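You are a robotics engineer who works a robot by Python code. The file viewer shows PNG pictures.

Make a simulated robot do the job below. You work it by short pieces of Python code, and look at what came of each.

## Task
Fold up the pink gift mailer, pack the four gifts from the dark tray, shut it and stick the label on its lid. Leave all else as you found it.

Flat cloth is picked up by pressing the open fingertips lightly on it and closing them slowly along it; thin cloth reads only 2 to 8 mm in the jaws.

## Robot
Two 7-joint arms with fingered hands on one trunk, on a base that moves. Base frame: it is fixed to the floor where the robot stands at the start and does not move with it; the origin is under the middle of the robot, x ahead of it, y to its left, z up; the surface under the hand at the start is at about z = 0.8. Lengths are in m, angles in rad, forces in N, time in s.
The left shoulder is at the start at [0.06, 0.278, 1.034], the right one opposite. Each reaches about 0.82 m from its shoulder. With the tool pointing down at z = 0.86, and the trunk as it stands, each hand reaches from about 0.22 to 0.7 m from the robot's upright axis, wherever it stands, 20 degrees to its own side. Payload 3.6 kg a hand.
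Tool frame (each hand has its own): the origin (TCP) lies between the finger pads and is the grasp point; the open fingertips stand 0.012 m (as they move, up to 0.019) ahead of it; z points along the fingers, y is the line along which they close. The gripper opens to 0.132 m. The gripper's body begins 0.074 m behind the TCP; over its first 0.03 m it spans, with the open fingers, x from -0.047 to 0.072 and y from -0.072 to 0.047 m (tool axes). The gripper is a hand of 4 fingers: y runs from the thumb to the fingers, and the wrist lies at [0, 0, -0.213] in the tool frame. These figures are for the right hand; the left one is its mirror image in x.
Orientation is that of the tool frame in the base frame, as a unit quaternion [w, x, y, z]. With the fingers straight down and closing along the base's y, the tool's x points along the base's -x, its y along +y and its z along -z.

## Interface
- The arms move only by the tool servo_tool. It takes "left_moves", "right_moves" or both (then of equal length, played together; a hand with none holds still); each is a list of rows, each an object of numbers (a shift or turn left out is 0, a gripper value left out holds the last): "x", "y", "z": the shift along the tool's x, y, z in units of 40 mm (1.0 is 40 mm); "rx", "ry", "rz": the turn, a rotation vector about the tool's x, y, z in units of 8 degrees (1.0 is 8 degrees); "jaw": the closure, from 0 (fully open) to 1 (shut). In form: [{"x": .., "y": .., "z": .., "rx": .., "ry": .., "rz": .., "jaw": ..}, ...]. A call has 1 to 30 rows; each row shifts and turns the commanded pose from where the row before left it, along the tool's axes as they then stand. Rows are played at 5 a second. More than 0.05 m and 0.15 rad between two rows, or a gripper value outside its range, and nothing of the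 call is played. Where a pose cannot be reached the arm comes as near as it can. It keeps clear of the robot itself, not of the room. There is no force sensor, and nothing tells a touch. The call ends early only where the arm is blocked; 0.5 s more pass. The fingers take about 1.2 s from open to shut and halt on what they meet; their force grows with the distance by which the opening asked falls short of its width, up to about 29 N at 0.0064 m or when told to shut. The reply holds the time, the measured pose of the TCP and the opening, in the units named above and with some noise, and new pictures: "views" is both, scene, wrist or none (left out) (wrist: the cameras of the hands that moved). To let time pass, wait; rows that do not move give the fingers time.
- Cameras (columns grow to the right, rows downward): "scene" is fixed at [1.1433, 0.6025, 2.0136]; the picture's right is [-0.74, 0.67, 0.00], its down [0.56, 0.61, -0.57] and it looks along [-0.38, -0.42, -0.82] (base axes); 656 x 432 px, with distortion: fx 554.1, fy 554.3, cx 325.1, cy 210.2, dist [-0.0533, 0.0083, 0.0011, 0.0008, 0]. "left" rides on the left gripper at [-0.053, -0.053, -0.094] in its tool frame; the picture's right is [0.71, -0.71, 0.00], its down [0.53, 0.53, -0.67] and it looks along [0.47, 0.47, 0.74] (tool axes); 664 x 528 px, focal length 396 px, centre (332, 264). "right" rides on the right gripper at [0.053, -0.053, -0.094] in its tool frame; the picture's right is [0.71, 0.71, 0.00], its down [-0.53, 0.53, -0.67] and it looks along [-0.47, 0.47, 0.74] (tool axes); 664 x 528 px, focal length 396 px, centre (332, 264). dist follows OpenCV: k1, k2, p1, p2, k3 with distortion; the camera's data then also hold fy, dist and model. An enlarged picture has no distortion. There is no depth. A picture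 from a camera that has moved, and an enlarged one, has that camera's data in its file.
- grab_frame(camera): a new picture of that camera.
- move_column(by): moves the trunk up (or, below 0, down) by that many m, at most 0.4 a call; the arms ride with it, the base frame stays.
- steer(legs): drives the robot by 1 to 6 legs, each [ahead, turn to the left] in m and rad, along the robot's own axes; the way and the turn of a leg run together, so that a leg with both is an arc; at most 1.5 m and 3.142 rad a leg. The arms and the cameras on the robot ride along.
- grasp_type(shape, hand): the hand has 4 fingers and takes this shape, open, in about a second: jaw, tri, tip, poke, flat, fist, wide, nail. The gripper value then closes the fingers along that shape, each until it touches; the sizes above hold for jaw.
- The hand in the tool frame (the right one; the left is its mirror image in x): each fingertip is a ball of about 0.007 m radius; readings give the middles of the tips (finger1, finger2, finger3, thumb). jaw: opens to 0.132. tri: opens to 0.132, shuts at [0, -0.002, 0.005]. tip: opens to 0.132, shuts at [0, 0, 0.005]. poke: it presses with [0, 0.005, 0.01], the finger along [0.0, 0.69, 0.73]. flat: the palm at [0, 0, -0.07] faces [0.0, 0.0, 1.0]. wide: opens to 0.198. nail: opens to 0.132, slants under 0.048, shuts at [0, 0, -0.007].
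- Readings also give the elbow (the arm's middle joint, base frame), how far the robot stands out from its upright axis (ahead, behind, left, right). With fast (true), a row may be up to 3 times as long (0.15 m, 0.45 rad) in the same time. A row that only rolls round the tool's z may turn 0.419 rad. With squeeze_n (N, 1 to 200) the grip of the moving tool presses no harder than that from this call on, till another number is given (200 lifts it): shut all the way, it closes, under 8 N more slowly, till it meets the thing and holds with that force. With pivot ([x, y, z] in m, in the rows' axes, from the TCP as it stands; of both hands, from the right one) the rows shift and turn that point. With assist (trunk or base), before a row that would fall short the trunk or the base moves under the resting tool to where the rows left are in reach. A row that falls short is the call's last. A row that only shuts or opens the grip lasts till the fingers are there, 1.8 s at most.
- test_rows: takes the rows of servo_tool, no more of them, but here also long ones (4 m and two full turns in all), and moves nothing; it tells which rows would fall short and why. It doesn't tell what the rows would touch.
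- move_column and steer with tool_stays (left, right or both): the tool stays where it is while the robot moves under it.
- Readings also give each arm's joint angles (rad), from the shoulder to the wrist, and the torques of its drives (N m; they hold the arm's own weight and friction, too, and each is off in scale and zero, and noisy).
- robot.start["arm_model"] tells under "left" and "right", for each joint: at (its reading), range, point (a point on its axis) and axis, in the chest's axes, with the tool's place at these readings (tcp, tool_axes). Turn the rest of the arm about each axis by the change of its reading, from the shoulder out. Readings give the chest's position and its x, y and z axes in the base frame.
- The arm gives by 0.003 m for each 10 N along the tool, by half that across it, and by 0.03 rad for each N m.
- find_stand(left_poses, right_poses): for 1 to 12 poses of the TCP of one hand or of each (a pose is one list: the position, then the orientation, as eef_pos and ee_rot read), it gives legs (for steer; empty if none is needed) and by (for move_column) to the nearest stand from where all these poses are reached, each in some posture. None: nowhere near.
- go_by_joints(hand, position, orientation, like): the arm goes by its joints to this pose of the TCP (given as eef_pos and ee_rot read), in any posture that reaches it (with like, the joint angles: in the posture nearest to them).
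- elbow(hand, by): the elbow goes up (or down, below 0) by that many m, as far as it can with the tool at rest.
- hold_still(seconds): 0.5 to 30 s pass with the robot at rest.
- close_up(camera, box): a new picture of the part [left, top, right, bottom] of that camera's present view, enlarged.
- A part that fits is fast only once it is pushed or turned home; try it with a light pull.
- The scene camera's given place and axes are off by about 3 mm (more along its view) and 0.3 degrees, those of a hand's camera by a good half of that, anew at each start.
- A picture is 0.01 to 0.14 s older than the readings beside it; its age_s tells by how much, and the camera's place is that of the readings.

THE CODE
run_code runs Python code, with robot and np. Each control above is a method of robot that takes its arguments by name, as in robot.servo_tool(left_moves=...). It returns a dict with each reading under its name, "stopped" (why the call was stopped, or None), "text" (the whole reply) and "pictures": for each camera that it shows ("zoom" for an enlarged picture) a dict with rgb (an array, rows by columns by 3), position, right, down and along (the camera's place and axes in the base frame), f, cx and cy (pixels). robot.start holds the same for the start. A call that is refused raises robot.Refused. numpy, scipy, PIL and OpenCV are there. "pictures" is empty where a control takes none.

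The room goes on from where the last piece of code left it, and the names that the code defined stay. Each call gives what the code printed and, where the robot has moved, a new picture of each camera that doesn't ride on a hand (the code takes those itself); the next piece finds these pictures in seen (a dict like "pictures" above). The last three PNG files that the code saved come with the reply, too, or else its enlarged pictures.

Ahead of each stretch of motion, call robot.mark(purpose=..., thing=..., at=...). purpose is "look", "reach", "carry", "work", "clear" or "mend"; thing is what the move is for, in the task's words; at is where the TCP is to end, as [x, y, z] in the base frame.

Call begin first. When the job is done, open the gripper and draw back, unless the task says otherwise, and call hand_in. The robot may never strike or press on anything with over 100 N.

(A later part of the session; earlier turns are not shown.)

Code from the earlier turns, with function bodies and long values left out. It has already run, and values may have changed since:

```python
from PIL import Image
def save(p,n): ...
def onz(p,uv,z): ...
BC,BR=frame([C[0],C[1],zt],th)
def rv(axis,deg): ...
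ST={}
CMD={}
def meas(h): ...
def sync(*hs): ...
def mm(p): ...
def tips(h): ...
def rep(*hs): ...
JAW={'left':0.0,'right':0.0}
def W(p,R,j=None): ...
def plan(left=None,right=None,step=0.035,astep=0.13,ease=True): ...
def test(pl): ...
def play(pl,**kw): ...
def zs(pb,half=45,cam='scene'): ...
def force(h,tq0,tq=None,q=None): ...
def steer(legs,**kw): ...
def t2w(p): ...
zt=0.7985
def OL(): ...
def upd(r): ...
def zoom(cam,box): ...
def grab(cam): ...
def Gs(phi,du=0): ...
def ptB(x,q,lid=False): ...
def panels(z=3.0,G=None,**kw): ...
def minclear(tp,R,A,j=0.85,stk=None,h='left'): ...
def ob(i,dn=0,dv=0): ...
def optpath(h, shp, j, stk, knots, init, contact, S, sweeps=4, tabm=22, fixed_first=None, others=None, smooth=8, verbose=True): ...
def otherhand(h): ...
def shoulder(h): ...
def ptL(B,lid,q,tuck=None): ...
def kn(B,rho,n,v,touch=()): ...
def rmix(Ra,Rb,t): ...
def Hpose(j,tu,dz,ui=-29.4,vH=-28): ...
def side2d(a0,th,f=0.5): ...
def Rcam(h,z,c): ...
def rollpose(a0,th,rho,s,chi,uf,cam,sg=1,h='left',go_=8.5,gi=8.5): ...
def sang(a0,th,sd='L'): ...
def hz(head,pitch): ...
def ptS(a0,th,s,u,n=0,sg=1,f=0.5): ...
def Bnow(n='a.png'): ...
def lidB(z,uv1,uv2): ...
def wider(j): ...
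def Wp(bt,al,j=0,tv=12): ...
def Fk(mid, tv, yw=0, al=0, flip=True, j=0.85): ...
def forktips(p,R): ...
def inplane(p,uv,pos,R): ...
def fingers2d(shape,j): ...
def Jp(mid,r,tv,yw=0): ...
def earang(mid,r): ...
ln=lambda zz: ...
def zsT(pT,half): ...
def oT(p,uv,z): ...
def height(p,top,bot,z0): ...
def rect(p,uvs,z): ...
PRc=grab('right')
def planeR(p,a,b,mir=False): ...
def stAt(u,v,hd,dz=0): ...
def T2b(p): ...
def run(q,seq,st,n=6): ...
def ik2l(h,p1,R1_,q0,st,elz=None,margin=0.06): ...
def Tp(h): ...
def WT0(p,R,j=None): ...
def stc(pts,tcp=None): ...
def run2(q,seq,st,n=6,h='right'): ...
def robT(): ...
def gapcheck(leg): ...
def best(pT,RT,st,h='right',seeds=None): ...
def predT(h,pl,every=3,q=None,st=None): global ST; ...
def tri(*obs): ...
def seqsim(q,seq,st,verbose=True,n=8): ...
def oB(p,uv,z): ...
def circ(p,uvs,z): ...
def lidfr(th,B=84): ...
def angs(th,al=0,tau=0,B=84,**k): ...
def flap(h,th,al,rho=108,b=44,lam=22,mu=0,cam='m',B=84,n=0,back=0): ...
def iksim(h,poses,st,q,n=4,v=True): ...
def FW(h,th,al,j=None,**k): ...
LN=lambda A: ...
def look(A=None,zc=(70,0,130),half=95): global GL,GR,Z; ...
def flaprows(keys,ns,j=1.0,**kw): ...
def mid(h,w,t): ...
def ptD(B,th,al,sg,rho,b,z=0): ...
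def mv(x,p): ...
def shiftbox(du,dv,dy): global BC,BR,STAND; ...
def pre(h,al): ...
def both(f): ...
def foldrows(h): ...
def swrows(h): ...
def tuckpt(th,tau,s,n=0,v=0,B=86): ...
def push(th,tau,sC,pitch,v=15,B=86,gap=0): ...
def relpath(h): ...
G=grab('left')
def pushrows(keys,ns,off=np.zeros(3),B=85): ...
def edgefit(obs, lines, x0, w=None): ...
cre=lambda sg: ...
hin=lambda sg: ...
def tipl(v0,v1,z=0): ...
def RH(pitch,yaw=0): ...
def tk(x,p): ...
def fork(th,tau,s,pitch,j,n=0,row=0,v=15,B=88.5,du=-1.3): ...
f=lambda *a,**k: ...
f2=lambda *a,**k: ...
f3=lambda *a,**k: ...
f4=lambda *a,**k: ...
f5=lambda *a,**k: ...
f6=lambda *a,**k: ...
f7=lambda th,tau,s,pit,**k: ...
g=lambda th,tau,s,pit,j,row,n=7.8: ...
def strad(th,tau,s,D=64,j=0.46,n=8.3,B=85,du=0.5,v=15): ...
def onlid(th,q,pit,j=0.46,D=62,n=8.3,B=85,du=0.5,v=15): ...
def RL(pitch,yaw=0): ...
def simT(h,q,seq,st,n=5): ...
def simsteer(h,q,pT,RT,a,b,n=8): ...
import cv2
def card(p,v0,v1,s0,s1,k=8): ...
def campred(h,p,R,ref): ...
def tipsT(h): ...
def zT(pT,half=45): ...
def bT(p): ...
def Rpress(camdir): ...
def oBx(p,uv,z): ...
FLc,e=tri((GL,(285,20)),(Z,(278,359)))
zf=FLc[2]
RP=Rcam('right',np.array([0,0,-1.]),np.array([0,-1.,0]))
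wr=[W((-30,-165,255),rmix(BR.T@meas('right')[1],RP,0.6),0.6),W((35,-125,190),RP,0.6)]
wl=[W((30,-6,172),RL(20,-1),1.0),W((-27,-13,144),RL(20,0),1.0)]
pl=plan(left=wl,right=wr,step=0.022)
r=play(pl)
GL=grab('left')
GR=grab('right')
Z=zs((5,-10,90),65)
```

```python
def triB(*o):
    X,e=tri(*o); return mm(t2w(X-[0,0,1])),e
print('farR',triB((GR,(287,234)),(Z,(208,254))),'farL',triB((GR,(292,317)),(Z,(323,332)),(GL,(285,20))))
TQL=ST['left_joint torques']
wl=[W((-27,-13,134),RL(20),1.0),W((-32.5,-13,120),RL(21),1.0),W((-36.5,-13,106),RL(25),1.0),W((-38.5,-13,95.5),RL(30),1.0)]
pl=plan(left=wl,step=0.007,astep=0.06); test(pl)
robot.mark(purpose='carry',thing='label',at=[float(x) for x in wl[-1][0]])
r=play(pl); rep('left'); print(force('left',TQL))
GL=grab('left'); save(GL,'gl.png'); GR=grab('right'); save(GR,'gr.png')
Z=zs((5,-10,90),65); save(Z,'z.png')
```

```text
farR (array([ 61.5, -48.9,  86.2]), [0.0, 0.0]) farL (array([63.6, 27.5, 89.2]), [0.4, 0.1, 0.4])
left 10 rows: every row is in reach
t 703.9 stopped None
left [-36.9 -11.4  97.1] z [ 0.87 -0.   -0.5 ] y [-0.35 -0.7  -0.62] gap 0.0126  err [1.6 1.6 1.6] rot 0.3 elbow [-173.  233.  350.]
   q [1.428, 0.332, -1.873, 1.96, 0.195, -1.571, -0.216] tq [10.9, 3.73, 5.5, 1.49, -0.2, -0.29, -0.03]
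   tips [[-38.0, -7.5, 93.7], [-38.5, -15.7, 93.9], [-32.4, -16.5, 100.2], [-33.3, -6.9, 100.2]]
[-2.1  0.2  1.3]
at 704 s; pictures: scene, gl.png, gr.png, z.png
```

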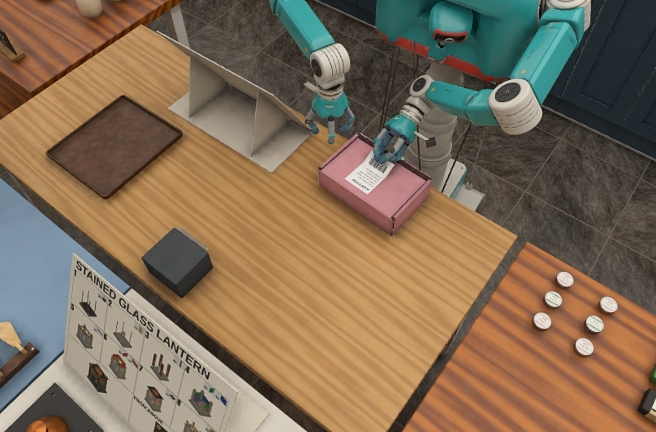

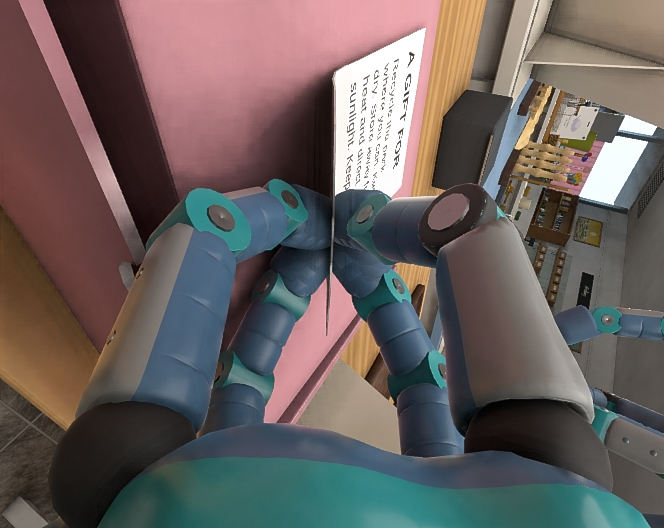

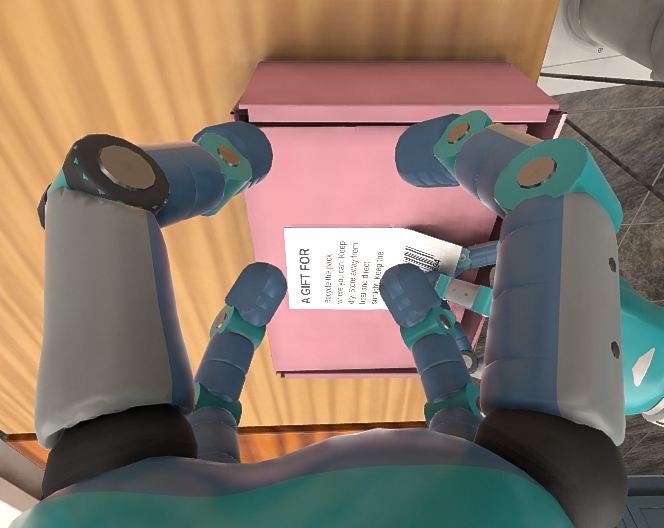

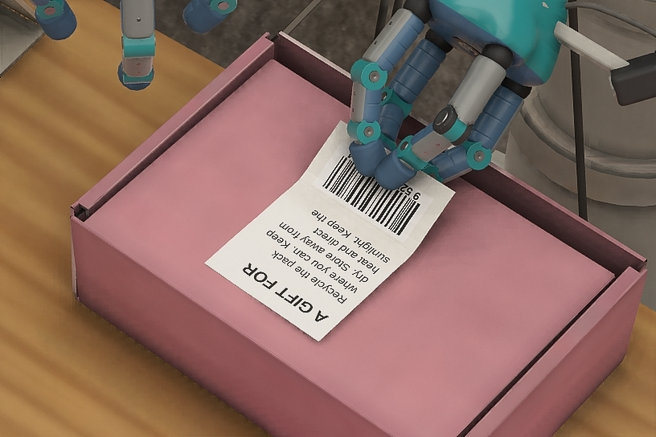

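```python
print('farR',triB((GR,(285,227)),(Z,(205,263))),'farL',triB((GR,(289,309)),(Z,(318,342)),(GL,(426,28))))
print('hingeR',triB((GR,(402,228)),(Z,(297,179))),'hingeL',triB((Z,(413,256)),(GL,(334,71))))
RPt=rv([0,1,0],-1.5)@RP
wr=[W((32,-70,160),RP,0.6),W((31.5,-12,118),RPt,0.6),W((31.5,-10,98),RPt,0.6)]
pl=plan(right=wr,step=0.022); test(pl)
robot.mark(purpose='reach',thing='label',at=[float(x) for x in wr[-1][0]])
r=play(pl); rep('right'); TQR=ST['right_joint torques']; pR0=mm(meas('right')[0]); e0=mm(meas('right')[0])-mm(CMD['right'][0])
GR=grab('right'); save(GR,'gr.png'); GL=grab('left'); save(GL,'gl.png')
```

```text
farR (array([ 63.2, -49.3,  79.9]), [0.1, 0.1]) farL (array([66.3, 26.8, 82.6]), [0.7, 0.2, 0.6])
hingeR (array([-11.5, -48.2,  80. ]), [0.1, 0.1]) hingeL (array([-9.4, 29.2, 81.7]), [0.3, 0.3])
right 10 rows: every row is in reach
t 706.4 stopped None
right [32.5 -8.2 99.8] z [ 0.02  0.   -1.  ] y [-0.71  0.71 -0.02] gap 0.053  err [1.  1.8 1.8] rot 0.2 elbow [ -98. -258.  388.]
   q [1.545, 0.208, -1.55, 0.99, 1.642, -1.293, -1.129] tq [11.97, 4.13, 6.45, -0.24, -0.08, 0.03, -0.01]
   tips [[9.6, -31.8, 94.3], [9.4, 15.1, 94.3], [56.0, 15.7, 94.6], [55.9, -32.0, 95.8]]
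at 706 s; pictures: scene, gr.png, gl.png
```

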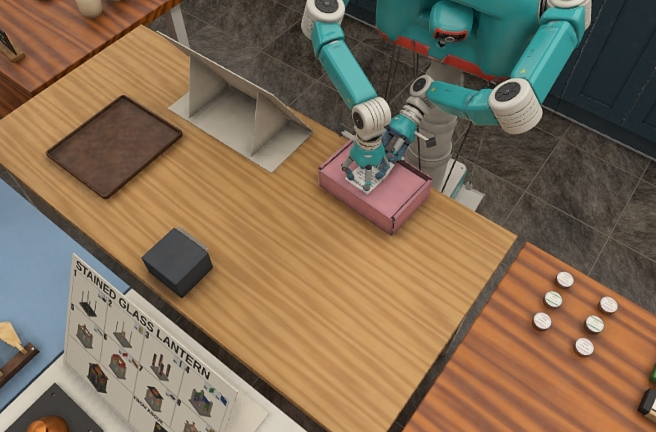

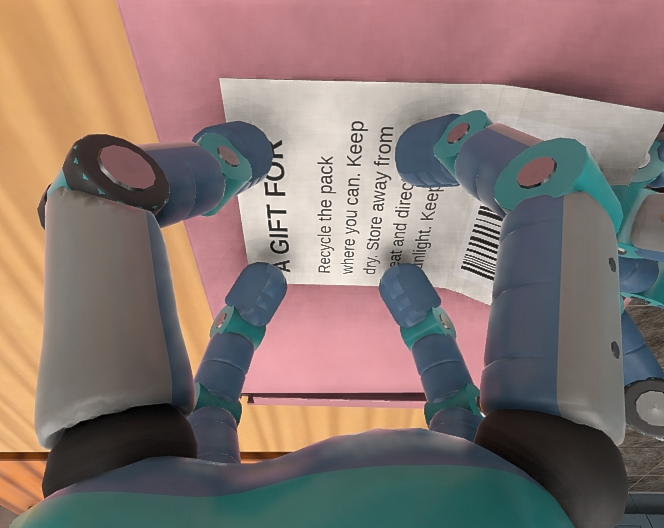

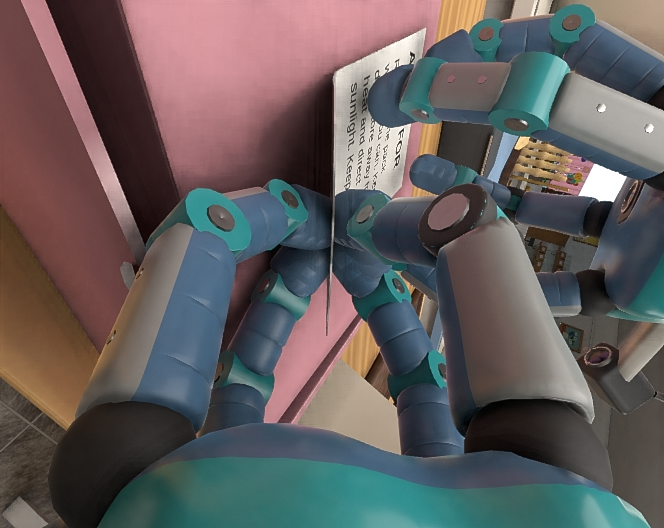

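```python
robot.mark(purpose='work',thing='label',at=[float(x) for x in W((31.5,-10,91),RPt)[0]])
r=play({'right':[W((30.5,-11,z),RPt,0.6) for z in (93,90,87.5,87.5,87.5)]}); rep('right'); print('F',force('right',TQR))
GR=grab('right'); save(GR,'gr.png'); GL=grab('left'); save(GL,'gl.png')
Z=zs((5,-10,90),65); save(Z,'z.png')
```

```text
t 707.9 stopped None
right [30.8 -9.2 94.2] z [ 0.02  0.01 -1.  ] y [-0.71  0.71 -0.01] gap 0.0522  err [0.3 1.8 6.7] rot 0.4 elbow [ -96. -262.  390.]
   q [1.56, 0.211, -1.59, 0.998, 1.679, -1.265, -1.126] tq [8.09, 3.66, 2.52, 0.01, -0.22, 0.26, 0.03]
   tips [[7.9, -32.8, 88.6], [7.7, 14.1, 88.8], [53.4, 13.1, 89.8], [54.2, -33.0, 90.1]]
F [  1.8  -0.  -10.8]
at 708 s; pictures: scene, gr.png, gl.png, z.png
```

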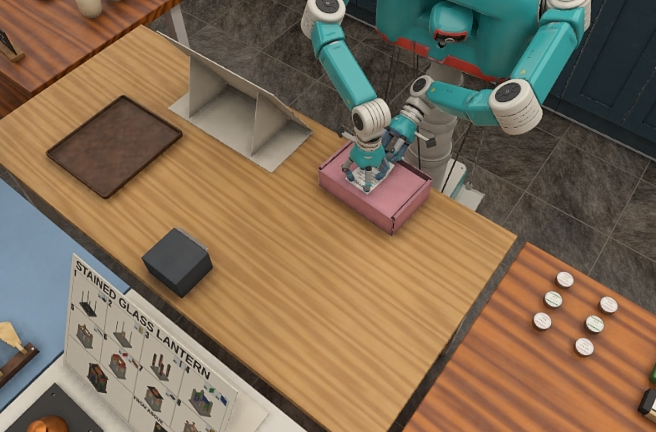

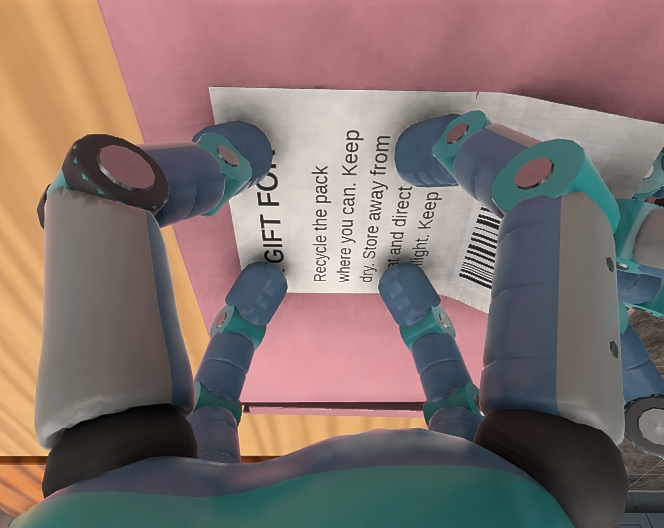

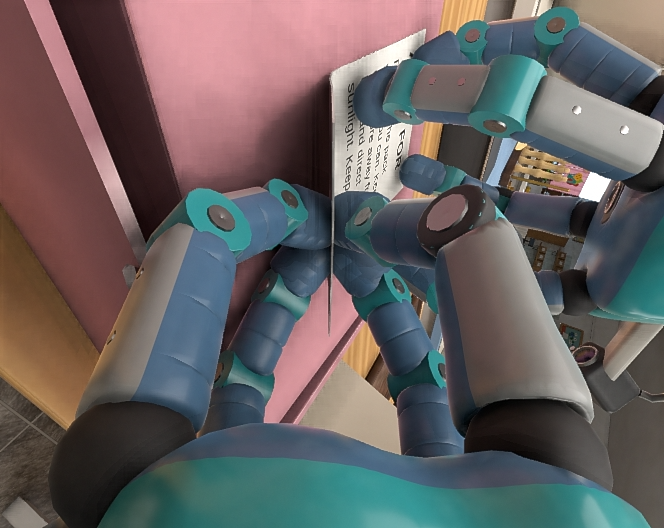

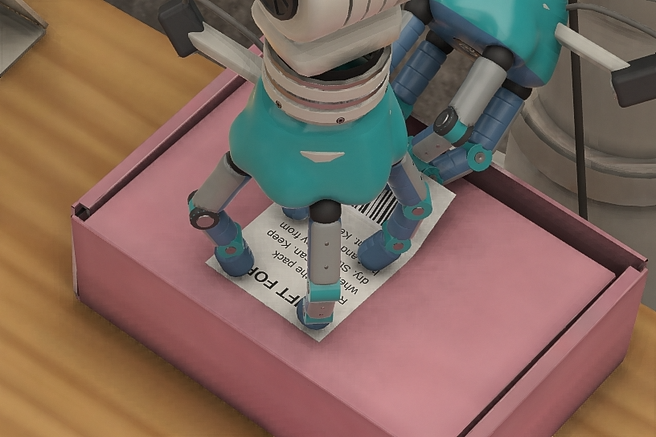

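```python
first=[W((-38.5,-13,97.5),RL(30),0.92),W((-38.5,-13,98.5),RL(30),0.88),W((-38.5,-13,98.5),RL(30),0.88)]
sv=(CMD['left'],JAW['left'])
CMD['left']=(first[-1][0],first[-1][1]); JAW['left']=0.88
p1=plan(left=[W((-66,-13,114),RL(30),0.88)],step=0.007,ease=False)['left']
CMD['left']=(p1[-1][0],p1[-1][1])
p2=plan(left=[W((-78,30,150),RL(32,-6),0.75),W((-75,120,195),RL(38,-15),0.3),W((-70,190,215),RL(42,-20),0.0)],step=0.03)['left']
CMD['left'],JAW['left']=sv
pl={'left':first+list(p1)+list(p2)}; test(pl); predT('left',pl)
robot.mark(purpose='clear',thing='label',at=[float(x) for x in p2[-1][0]])
r=play({'left':first+list(p1)}); rep('left')
GR=grab('right'); save(GR,'gr.png'); GL=grab('left'); save(GL,'gl.png')
```

```text
left 18 rows: every row is in reach
0 [-146. -101.   96.] elbow [-269.  151.  348.] q [ 1.43  0.33 -1.87  1.95  0.2  -1.57 -0.22] err 0 stand 346 tcp-stand 250
3 [-152. -101.  101.] elbow [-268.  151.  350.] q [ 1.43  0.33 -1.87  1.98  0.2  -1.59 -0.21] err 0 stand 351 tcp-stand 251
6 [-168. -100.  110.] elbow [-268.  150.  352.] q [ 1.44  0.33 -1.86  2.04  0.21 -1.65 -0.2 ] err 0 stand 365 tcp-stand 254
9 [-181.  -69.  138.] elbow [-270.  192.  386.] q [ 1.5   0.49 -1.87  2.23  0.21 -1.6  -0.23] err 0 stand 413 tcp-stand 289
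12 [-179.    1.  178.] elbow [-312.  287.  457.] q [ 1.62  0.87 -1.94  2.43  0.21 -1.27 -0.34] err 0 stand 491 tcp-stand 362
15 [-171.   76.  206.] elbow [-396.  359.  511.] q [ 1.78  1.25 -2.06  2.44  0.29 -0.8  -0.58] err 0 stand 566 tcp-stand 436
17 [-168.  103.  214.] elbow [-425.  373.  524.] q [ 1.85  1.35 -2.14  2.4   0.36 -0.63 -0.7 ] err 0 stand 592 tcp-stand 463
t 710.6 stopped None
left [-65.5 -11.4 113.4] z [ 0.87  0.   -0.5 ] y [-0.35 -0.7  -0.62] gap 0.0155  err [ 0.5  1.6 -0.6] rot 0.3 elbow [-170.  237.  355.]
   q [1.436, 0.339, -1.855, 2.072, 0.209, -1.674, -0.208] tq [10.43, 3.35, 5.67, 1.29, -0.3, -0.24, -0.07]
   tips [[-65.8, -1.7, 102.1], [-65.9, -22.0, 103.0], [-56.3, -21.6, 119.0], [-55.8, -1.9, 119.7]]
at 711 s; pictures: scene, gr.png, gl.png
```

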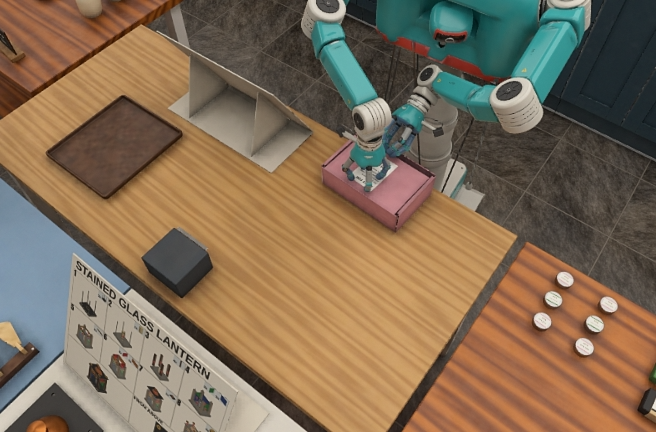

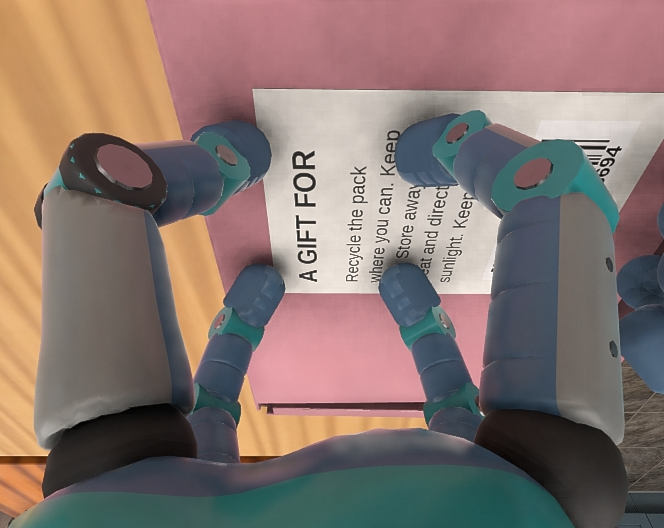

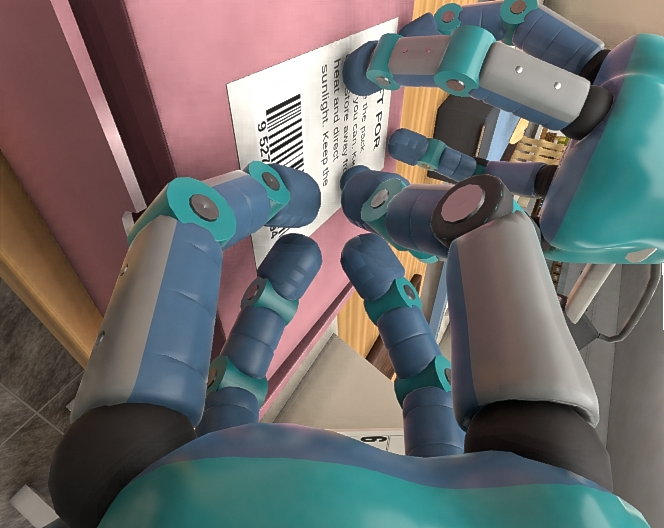

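```python
GLa=GL
p2=plan(left=[W((-78,30,150),RL(32,-6),0.75),W((-65,120,190),RL(38,-15),0.3),W((-45,200,205),RL(42,-20),0.0)],step=0.03)
test(p2); r=play(p2); rep()
GR=grab('right'); save(GR,'gr.png')
Z=zs((-5,0,70),65); save(Z,'z.png')
```

```text
left 11 rows: every row is in reach
t 713.3 stopped None
left [-47.5 202.8 207.1] z [ 0.7  -0.26 -0.67] y [-0.69 -0.5  -0.53] gap 0.124  err [-2.5  2.8  2.1] rot 0.3 elbow [-333.  446.  520.]
   q [1.813, 1.325, -2.133, 2.3, 0.342, -0.564, -0.712] tq [8.52, 1.37, 5.44, -0.04, -0.14, -0.12, 0.0]
   tips [[-58.6, 261.4, 165.9], [-93.2, 165.0, 166.6], [-29.2, 142.5, 242.4], [5.5, 237.2, 241.2]]
right [29.2 -8.5 95.1] z [ 0.02  0.   -1.  ] y [-0.7   0.71 -0.01] gap 0.0535  err [-1.3  2.5  7.6] rot 0.5 elbow [ -96. -259.  390.]
   q [1.553, 0.206, -1.593, 0.995, 1.676, -1.26, -1.124] tq [8.31, 3.43, 1.72, -0.86, -0.41, 0.04, -0.02]
   tips [[6.1, -32.0, 89.6], [6.2, 14.9, 89.7], [53.0, 15.2, 90.9], [52.5, -32.5, 90.0]]
at 713 s; pictures: scene, gr.png, z.png
```

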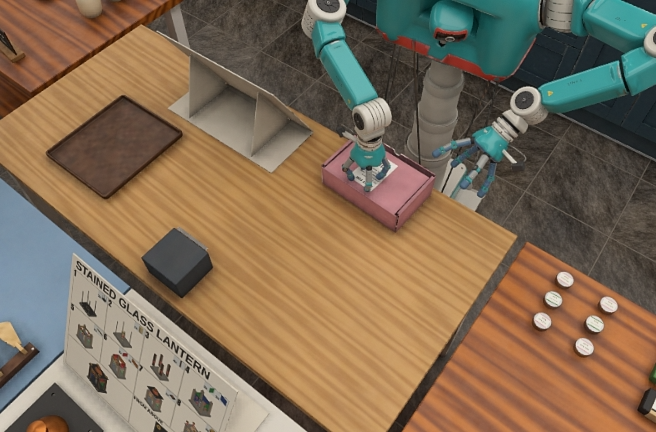

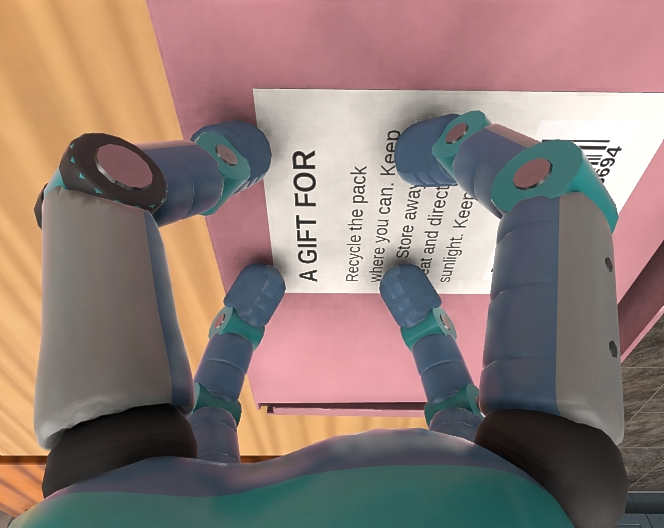

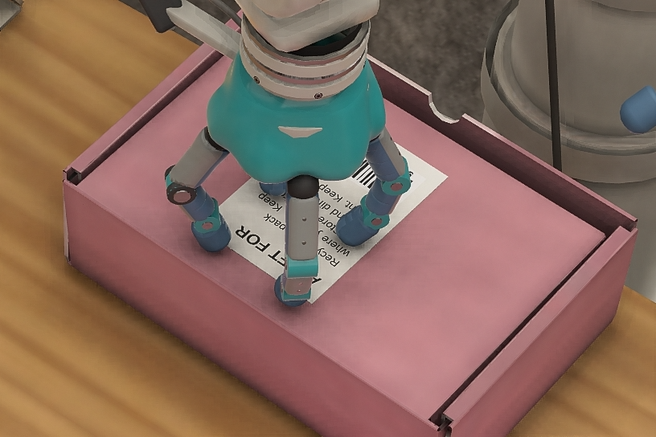

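```python
print('nearL',triB((GLa,(227,84)),(Z,(447,176))),'farL',triB((GLa,(397,17)),(Z,(313,303))),'farR',oBx(GR,(253,88),82))
for n,uv,z in [('lidBL',(440,417),82),('lidFL',(607,236),78),('lidBR',(77,184),82)]: print(n,oBx(Z,uv,z))
robot.mark(purpose='work',thing='label',at=[float(x) for x in W((-26,-10,91),RPt)[0]])
pl=plan(right=[W((29,-11,104),RPt,0.6),W((2,-11,110),RPt,0.6),W((-26,-11,104),RPt,0.6),W((-26,-11,97),RPt,0.6)],step=0.018); test(pl)
r=play(pl); rep('right'); TQR=ST['right_joint torques']
GR=grab('right'); save(GR,'gr.png')
Z=zs((-5,0,70),65); save(Z,'z.png')
```

```text
nearL (array([-62.1,  28.4,  78.3]), [0.1, 0.1]) farL (array([51. , 27.7, 81.9]), [0.4, 0.4]) farR [ 48.7 -48.5  82. ]
lidBL [ 65.  118.4  82. ]
lidFL [-84.3 114.6  78. ]
lidBR [  71.1 -112.3   82. ]
right 7 rows: every row is in reach
t 715.2 stopped None
right [-24.7 -10.1  97.1] z [ 0.02  0.   -1.  ] y [-0.71  0.71 -0.02] gap 0.0533  err [1.3 0.9 0.1] rot 0.2 elbow [ -92. -278.  400.]
   q [1.569, 0.283, -1.597, 1.3, 1.613, -1.246, -0.885] tq [11.37, 4.12, 7.17, -0.33, 0.02, -0.1, -0.02]
   tips [[-47.6, -33.8, 91.6], [-47.8, 13.2, 91.6], [-1.1, 13.2, 91.7], [-1.2, -34.0, 92.1]]
at 715 s; pictures: scene, gr.png, z.png
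```

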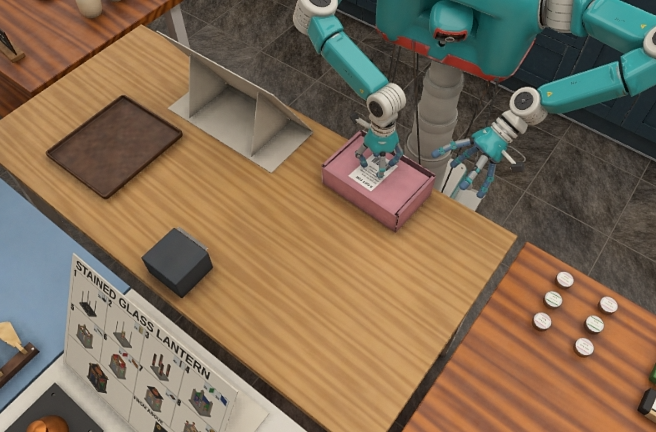

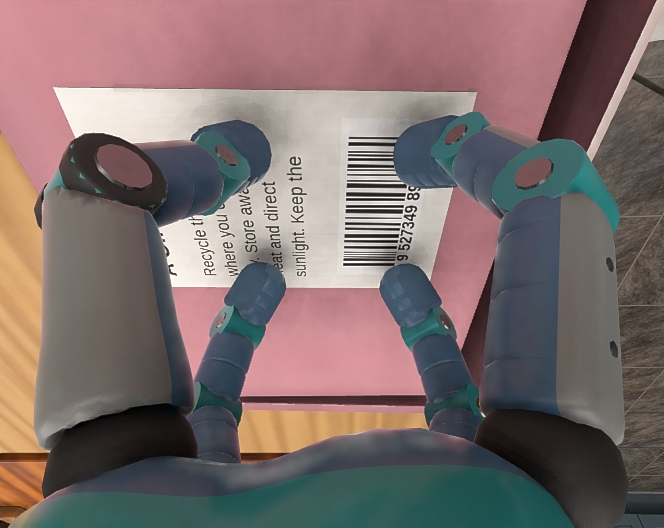

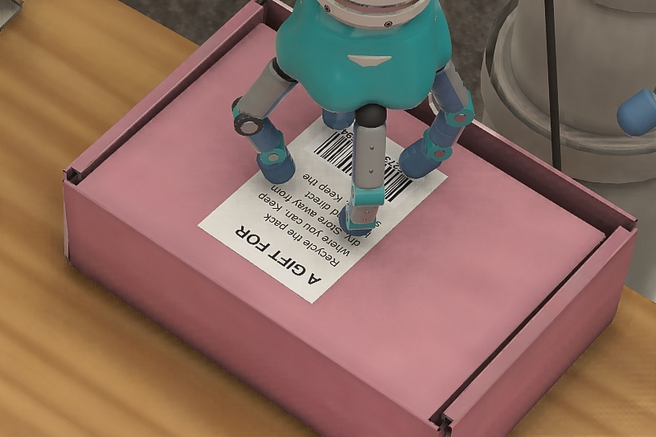

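```python
RPu=rv([0,1,0],-2.5)@RP
r=play({'right':[W((-27,-11,z),RPu,0.6) for z in (92,89,86.5,86.5,86.5)]}); rep('right'); print('F',force('right',TQR))
GR=grab('right'); save(GR,'gr.png')
Z=zs((-5,0,70),65); save(Z,'z.png')
```

```text
t 716.3 stopped None
right [-27.4  -9.3  93.3] z [ 0.04  0.01 -1.  ] y [-0.71  0.71 -0.03] gap 0.0533  err [-0.4  1.7  6.8] rot 0.4 elbow [ -89. -279.  399.]
   q [1.564, 0.279, -1.607, 1.312, 1.587, -1.232, -0.862] tq [8.01, 2.62, 3.62, -0.01, -0.04, 0.06, 0.02]
   tips [[-50.2, -32.9, 87.3], [-50.4, 14.0, 87.5], [-3.7, 14.4, 89.6], [-3.8, -33.2, 88.6]]
F [  0.7   0.6 -10.5]
at 716 s; pictures: scene, gr.png, z.png
```

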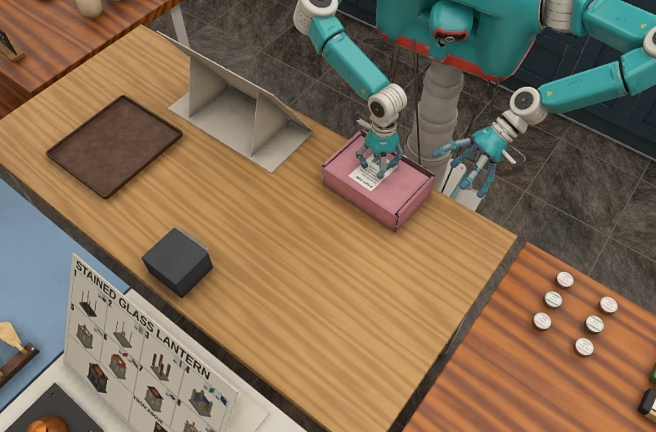

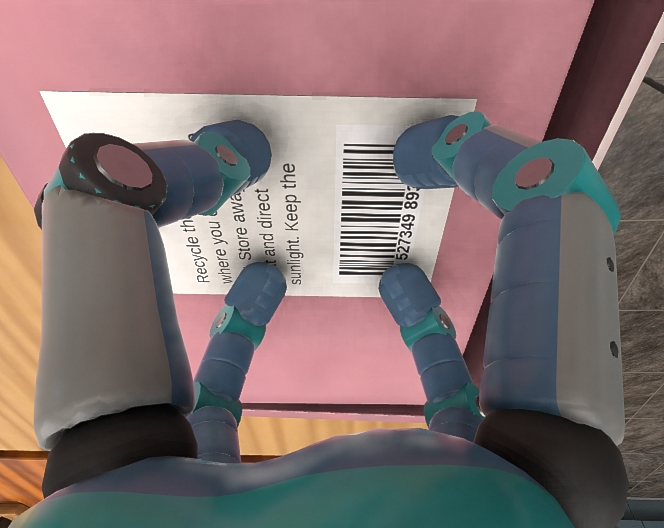

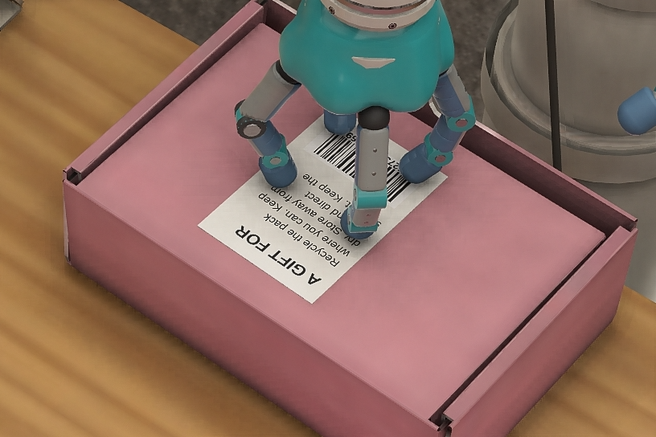

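```python
def ztouch(u): return 93.3+(u+27)*0.03
robot.mark(purpose='work',thing='label',at=[float(x) for x in W((32,-10,93),RPt)[0]])
RPm=rv([0,1,0],-2)@RP
def hop(u0,u1,j0,j1,n):
    rows=[W((u0,-11,ztouch(u0)+3),RPm,j0),W((u0,-11,ztouch(u0)+9),RPm,j0)]
    for t in np.linspace(0,1,n+1)[1:]:
        u=u0+(u1-u0)*t; rows.append(W((u,-11,ztouch(u)+9+2*np.sin(np.pi*t)),RPm,j1))
    rows+=[W((u1,-11,ztouch(u1)+dz),RPm,j1) for dz in (4,-1,-4.5,-7.3,-7.3,-7.3)]
    return rows
r=play({'right':hop(-27,-43,0.6,0.86,3)}); print(tips('right').tolist(),'F',force('right',TQR),r['stopped'])
for a,b in((-43,-6),(-6,31)):
    if r['stopped']: break
    r=play({'right':hop(a,b,0.86,0.86,3)}); print(tips('right').tolist(),'F',force('right',TQR),(mm(meas('right')[0])-mm(CMD['right'][0])).round(1),r['stopped'])
GR=grab('right'); save(GR,'gr.png')
Z=zs((-5,0,70),65); save(Z,'z.png')
```

```text
[[-55.0, -19.7, 86.6], [-53.8, 0.6, 86.7], [-33.7, 1.2, 86.2], [-33.2, -20.1, 88.1]] F [  0.9   1.7 -11.2] None
[[-18.4, -19.3, 88.2], [-17.9, 2.2, 87.9], [2.8, 2.0, 89.4], [3.5, -19.6, 88.9]] F [  3.2   2.5 -14.8] [-1.9  2.6  6.9] None
[[19.3, -20.2, 88.2], [19.8, -0.0, 88.8], [40.6, -0.3, 90.3], [41.2, -21.9, 89.9]] F [  3.1   3.1 -12.9] [-1.2  0.4  6.8] None
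at 724 s; pictures: scene, gr.png, z.png
```

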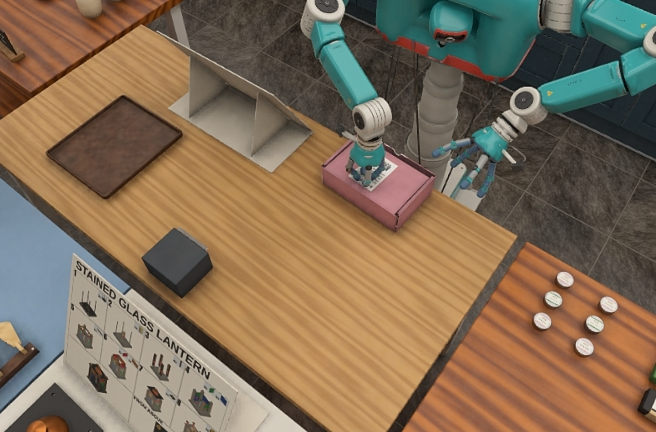

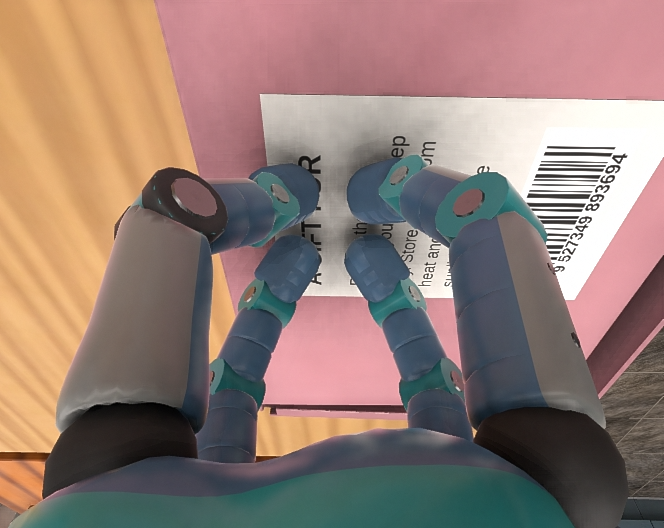

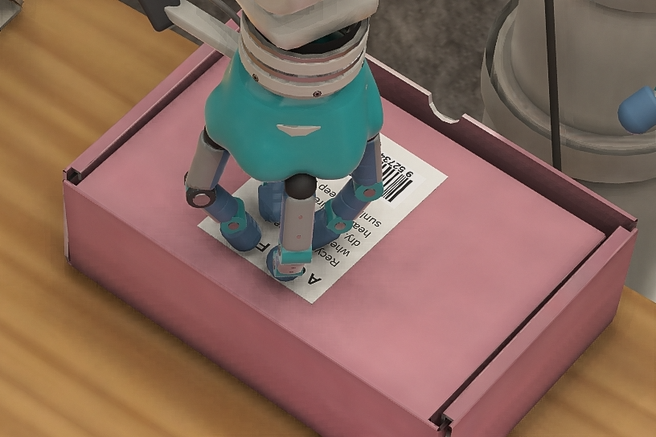

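```python
wr=[W((30,-11,120),RP,0.86),W((-10,-60,190),RP,0.45),W((-85,-115,240),RP,0.0)]
pl=plan(right=wr,step=0.03); test(pl); predT('right',pl)
robot.mark(purpose='clear',thing='label',at=[float(x) for x in wr[-1][0]])
r=play(pl); rep()
GR=grab('right'); save(GR,'gr.png'); GL=grab('left'); save(GL,'gl.png')
Z=zs((-12,0,50),68); save(Z,'z.png')
```

```text
right 10 rows: every row is in reach
0 [ -77. -102.  100.] elbow [-218. -346.  388.] q [ 1.56  0.21 -1.57  0.99  1.67 -1.29 -1.14] err 0 stand 178 tcp-stand 251
3 [-106. -134.  166.] elbow [-208. -399.  436.] q [ 1.64  0.42 -1.52  1.32  1.72 -1.36 -1.  ] err 0 stand 199 tcp-stand 217
6 [-157. -174.  213.] elbow [-212. -454.  474.] q [ 1.7   0.62 -1.49  1.68  1.75 -1.38 -0.83] err 0 stand 236 tcp-stand 196
9 [-198. -201.  239.] elbow [-221. -486.  496.] q [ 1.74  0.74 -1.45  1.9   1.79 -1.4  -0.72] err 0 stand 267 tcp-stand 200
9 [-198. -201.  239.] elbow [-221. -486.  496.] q [ 1.74  0.74 -1.45  1.9   1.79 -1.4  -0.72] err 0 stand 267 tcp-stand 200
t 726.8 stopped None
left [-45.3 202.  205.9] z [ 0.7  -0.26 -0.67] y [-0.69 -0.5  -0.53] gap 0.1308  err [-0.3  2.   0.9] rot 0.2 elbow [-328.  441.  524.]
   q [1.834, 1.318, -2.155, 2.3, 0.33, -0.56, -0.691] tq [9.29, 1.48, 5.16, -0.44, -0.1, -0.08, -0.08]
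   tips [[-56.5, 260.8, 164.9], [-92.5, 164.4, 164.4], [-27.7, 140.7, 241.3], [8.0, 237.4, 240.4]]
right [ -86.1 -115.9  239. ] z [-0.  0. -1.] y [-0.71  0.71  0.  ] gap 0.1241  err [-1.1 -0.9 -1. ] rot 0.2 elbow [ -93. -402.  498.]
   q [1.749, 0.749, -1.464, 1.92, 1.792, -1.384, -0.705] tq [10.7, 3.47, 8.02, -0.53, 0.04, -0.16, 0.03]
   tips [[-136.9, -165.7, 232.3], [-135.8, -65.4, 233.2], [-34.7, -66.1, 233.8], [-36.1, -166.7, 233.0]]
at 727 s; pictures: scene, gr.png, gl.png, z.png
```

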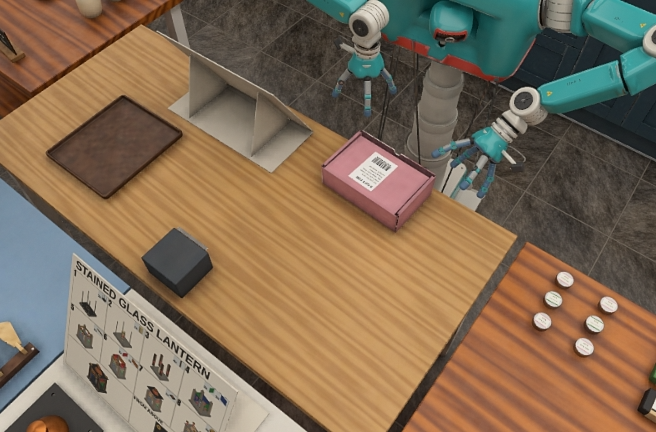

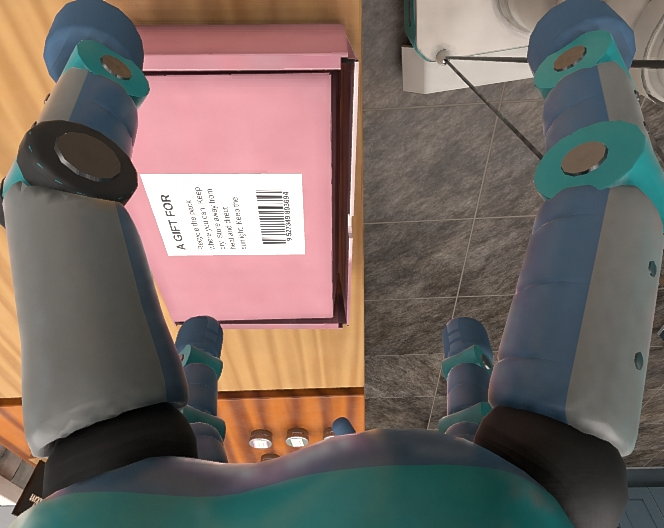

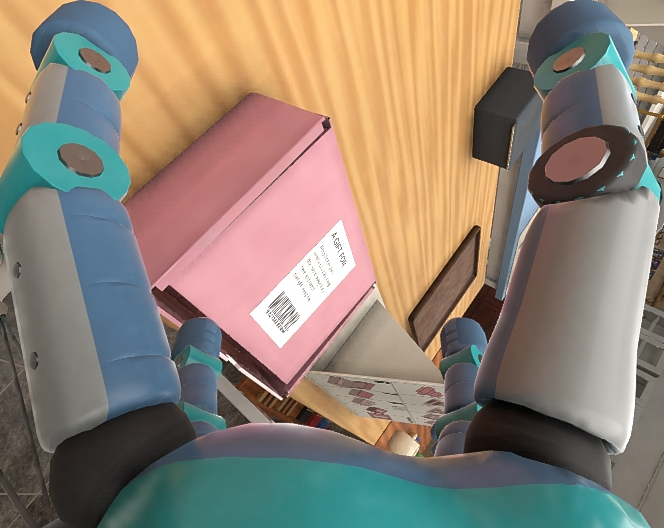

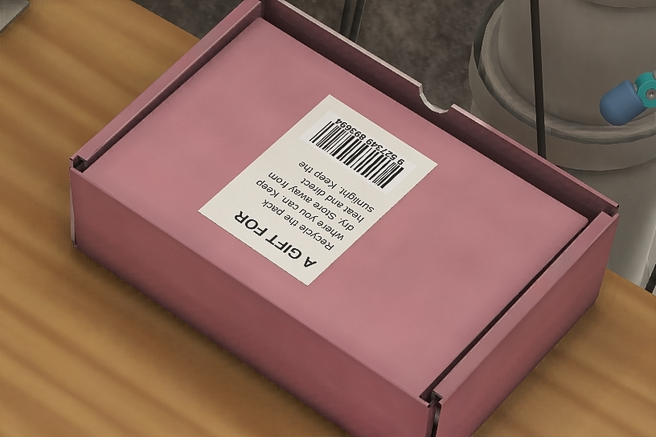

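```python
ZF=zoom('right',[270,20,420,180]); ZF2=zoom('right',[270,190,420,350]); ZLf=zoom('left',[130,230,330,420])
M=Image.new('RGB',(1328,528)); M.paste(Image.fromarray(ZF['rgb']),(0,0)); M.paste(Image.fromarray(ZF2['rgb']),(664,0)); M.save('f.png'); save(ZLf,'fl.png')
S=grab('scene')
M=Image.new('RGB',(1312,432)); M.paste(Image.fromarray(robot.start['pictures']['scene']['rgb']),(0,0)); M.paste(Image.fromarray(S['rgb']),(656,0)); M.save('cmp.png')
```

```text
at 727 s; pictures: f.png, fl.png, cmp.png
```

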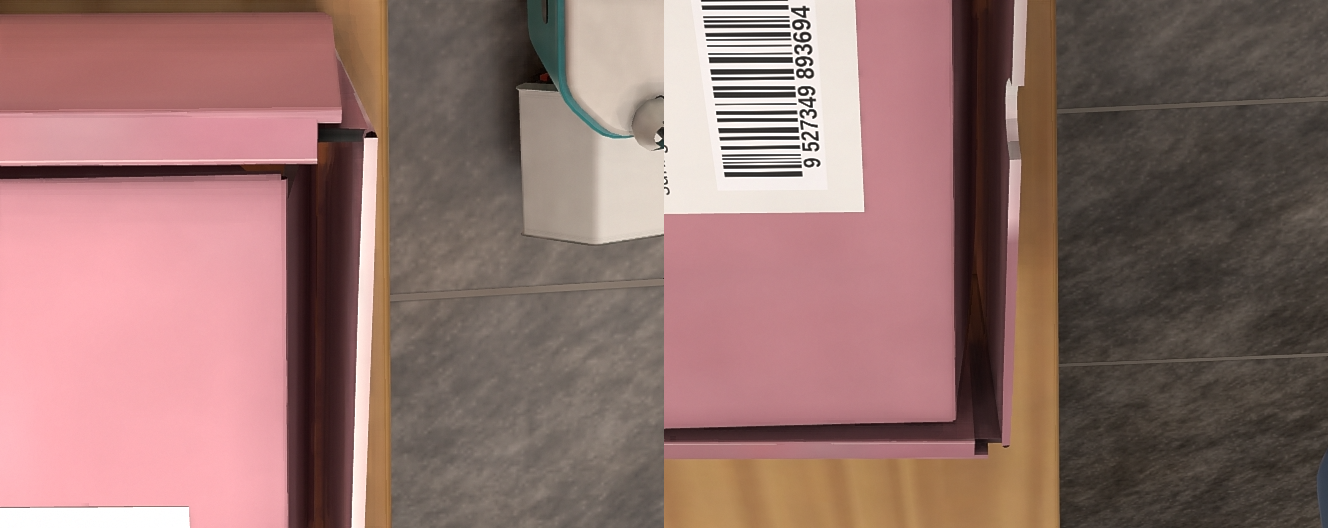

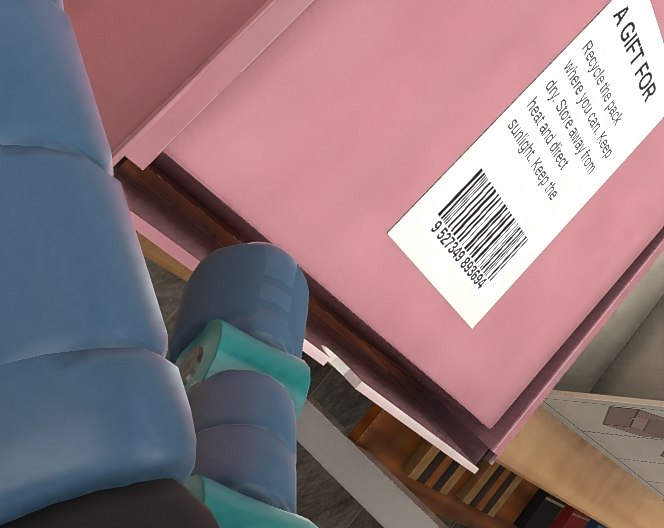

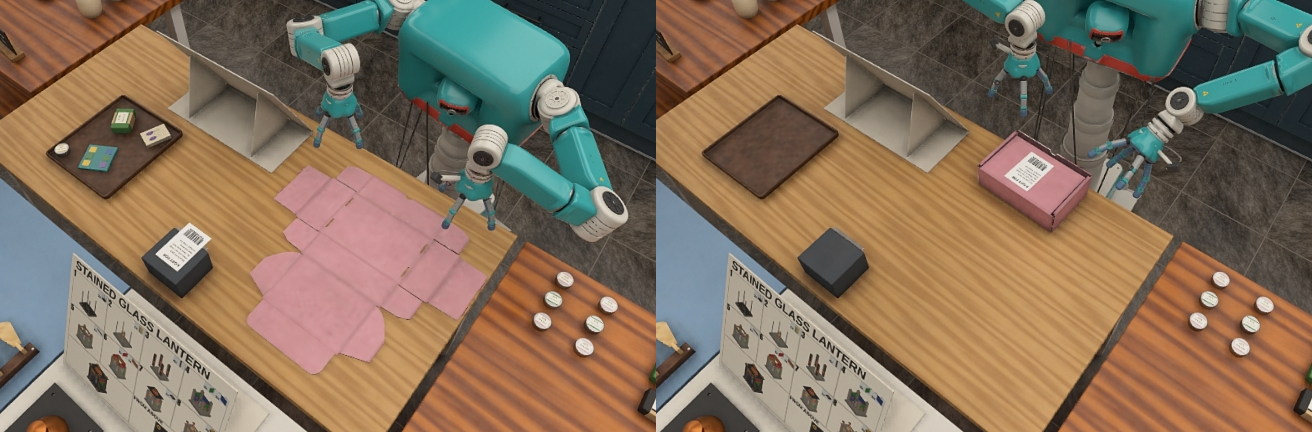

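```python
print('cam',mm(ZF['position']),mm(ZLf['position']))
for n,uv,z in [('lid edge',(288,300),78),('stripe in',(310,300),2),('stripe out',(330,300),2),('wall top in',(359,300),80),('wall top out',(371,300),80),('table edge',(390,300),0),('side wall bottom front',(332,14),0),('side top front',(341,108),82),('front top right',(372,135),80)]:
    print(n,oBx(ZF,uv,z))
def br(p,g=0.55): return (255*(p['rgb']/255.)**g).astype(np.uint8)
ZF3=zoom('right',[320,40,380,110]); ZF4=zoom('right',[315,255,385,340])
M=Image.new('RGB',(1328,528)); M.paste(Image.fromarray(br(ZF3)),(0,0)); M.paste(Image.fromarray(br(ZF4)),(664,0)); M.save('f.png')
M=Image.new('RGB',(1328,528)); M.paste(Image.fromarray(PRc['rgb']),(0,0)); M.paste(Image.fromarray(G['rgb']),(664,0)); M.save('old.png')
```

```text
cam [ -86.9 -189.7  331.3] [-85.5 297.7 268.6]
lid edge [-86.4 -92.8  78. ]
stripe in [-91.7 -63.8   2. ]
stripe out [-96.8 -63.7   2. ]
wall top in [-100.   -93.6   80. ]
wall top out [-102.3  -93.6   80. ]
table edge [-112.   -62.9    0. ]
side wall bottom front [ -96.1 -126.     0. ]
side top front [ -95.7 -127.6   82. ]
front top right [-101.3 -122.7   80. ]
at 727 s; pictures: f.png, old.png
```

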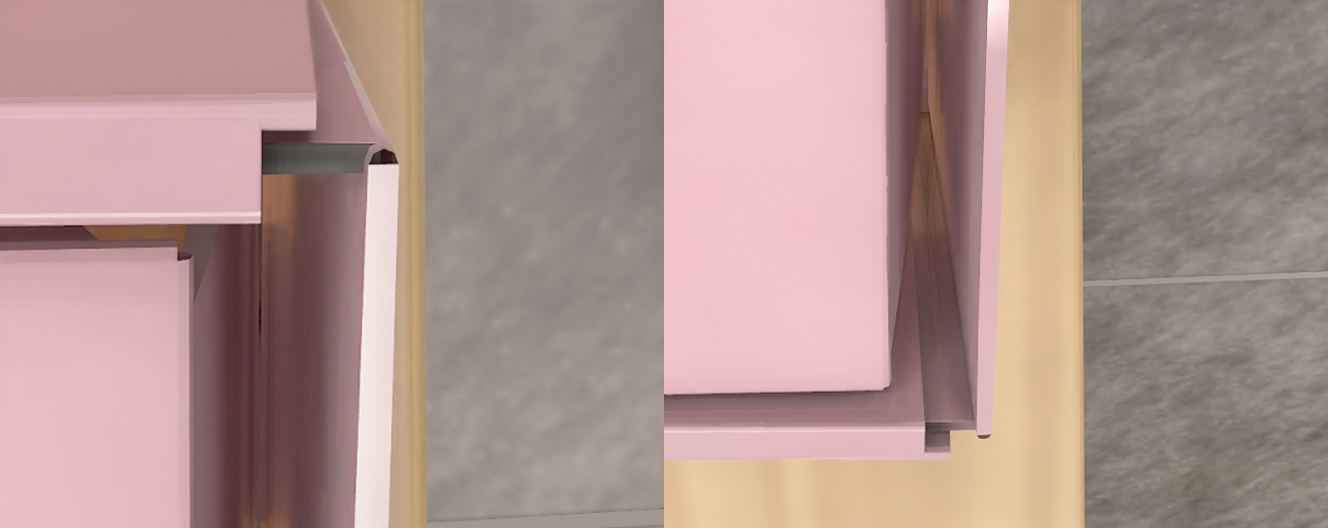

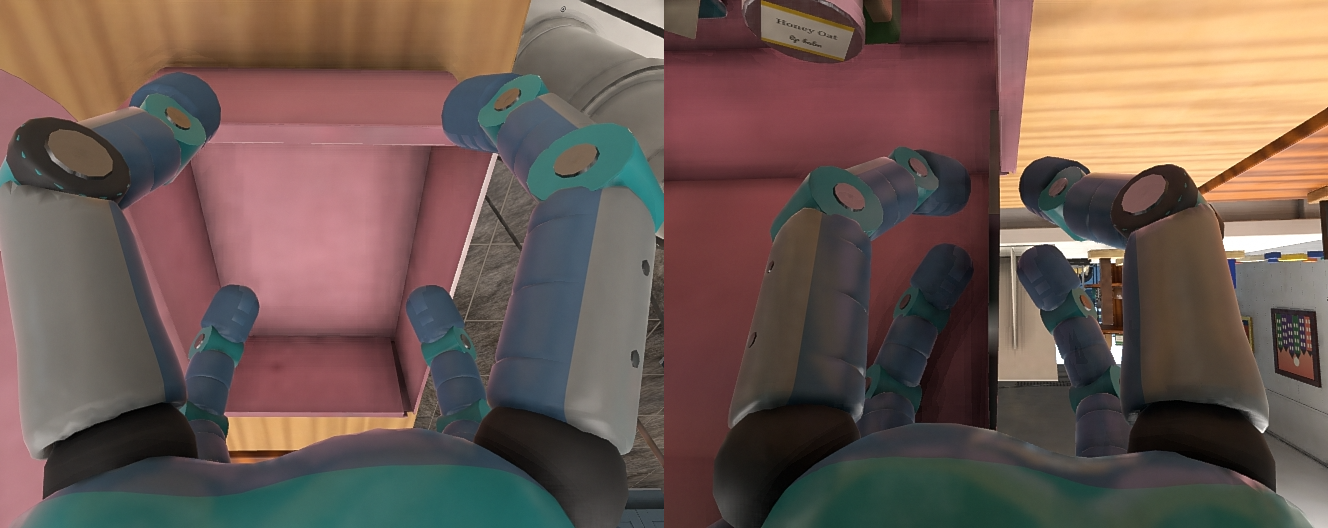

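```python
Zp=Z
r=upd(robot.hold_still(seconds=3)); Z=zs((-12,0,50),68); save(Z,'z.png')
a=cv2.GaussianBlur(Zp['rgb'].astype(np.float32),(0,0),2)[:,:590]; b=cv2.GaussianBlur(Z['rgb'].astype(np.float32),(0,0),2)[:,:590]
print('max change',np.abs(a-b).max(),'mean',np.abs(a-b).mean()); print(ST['left_finger_gap'],ST['right_finger_gap'])
GR=grab('right')
print('lid FL',triB((Z,(588,217)),(GR,(331,318))),'lid FR',triB((Z,(262,16)),(GR,(331,73))))
```

```text
max change 5.000229 mean 0.8674113
0.1308 0.1307
lid FL (array([-85.7, 111.7,  77.1]), [0.8, 0.8]) lid FR (array([ -86.4, -114. ,   73.9]), [0.5, 0.5])
at 730 s; pictures: scene, z.png
```

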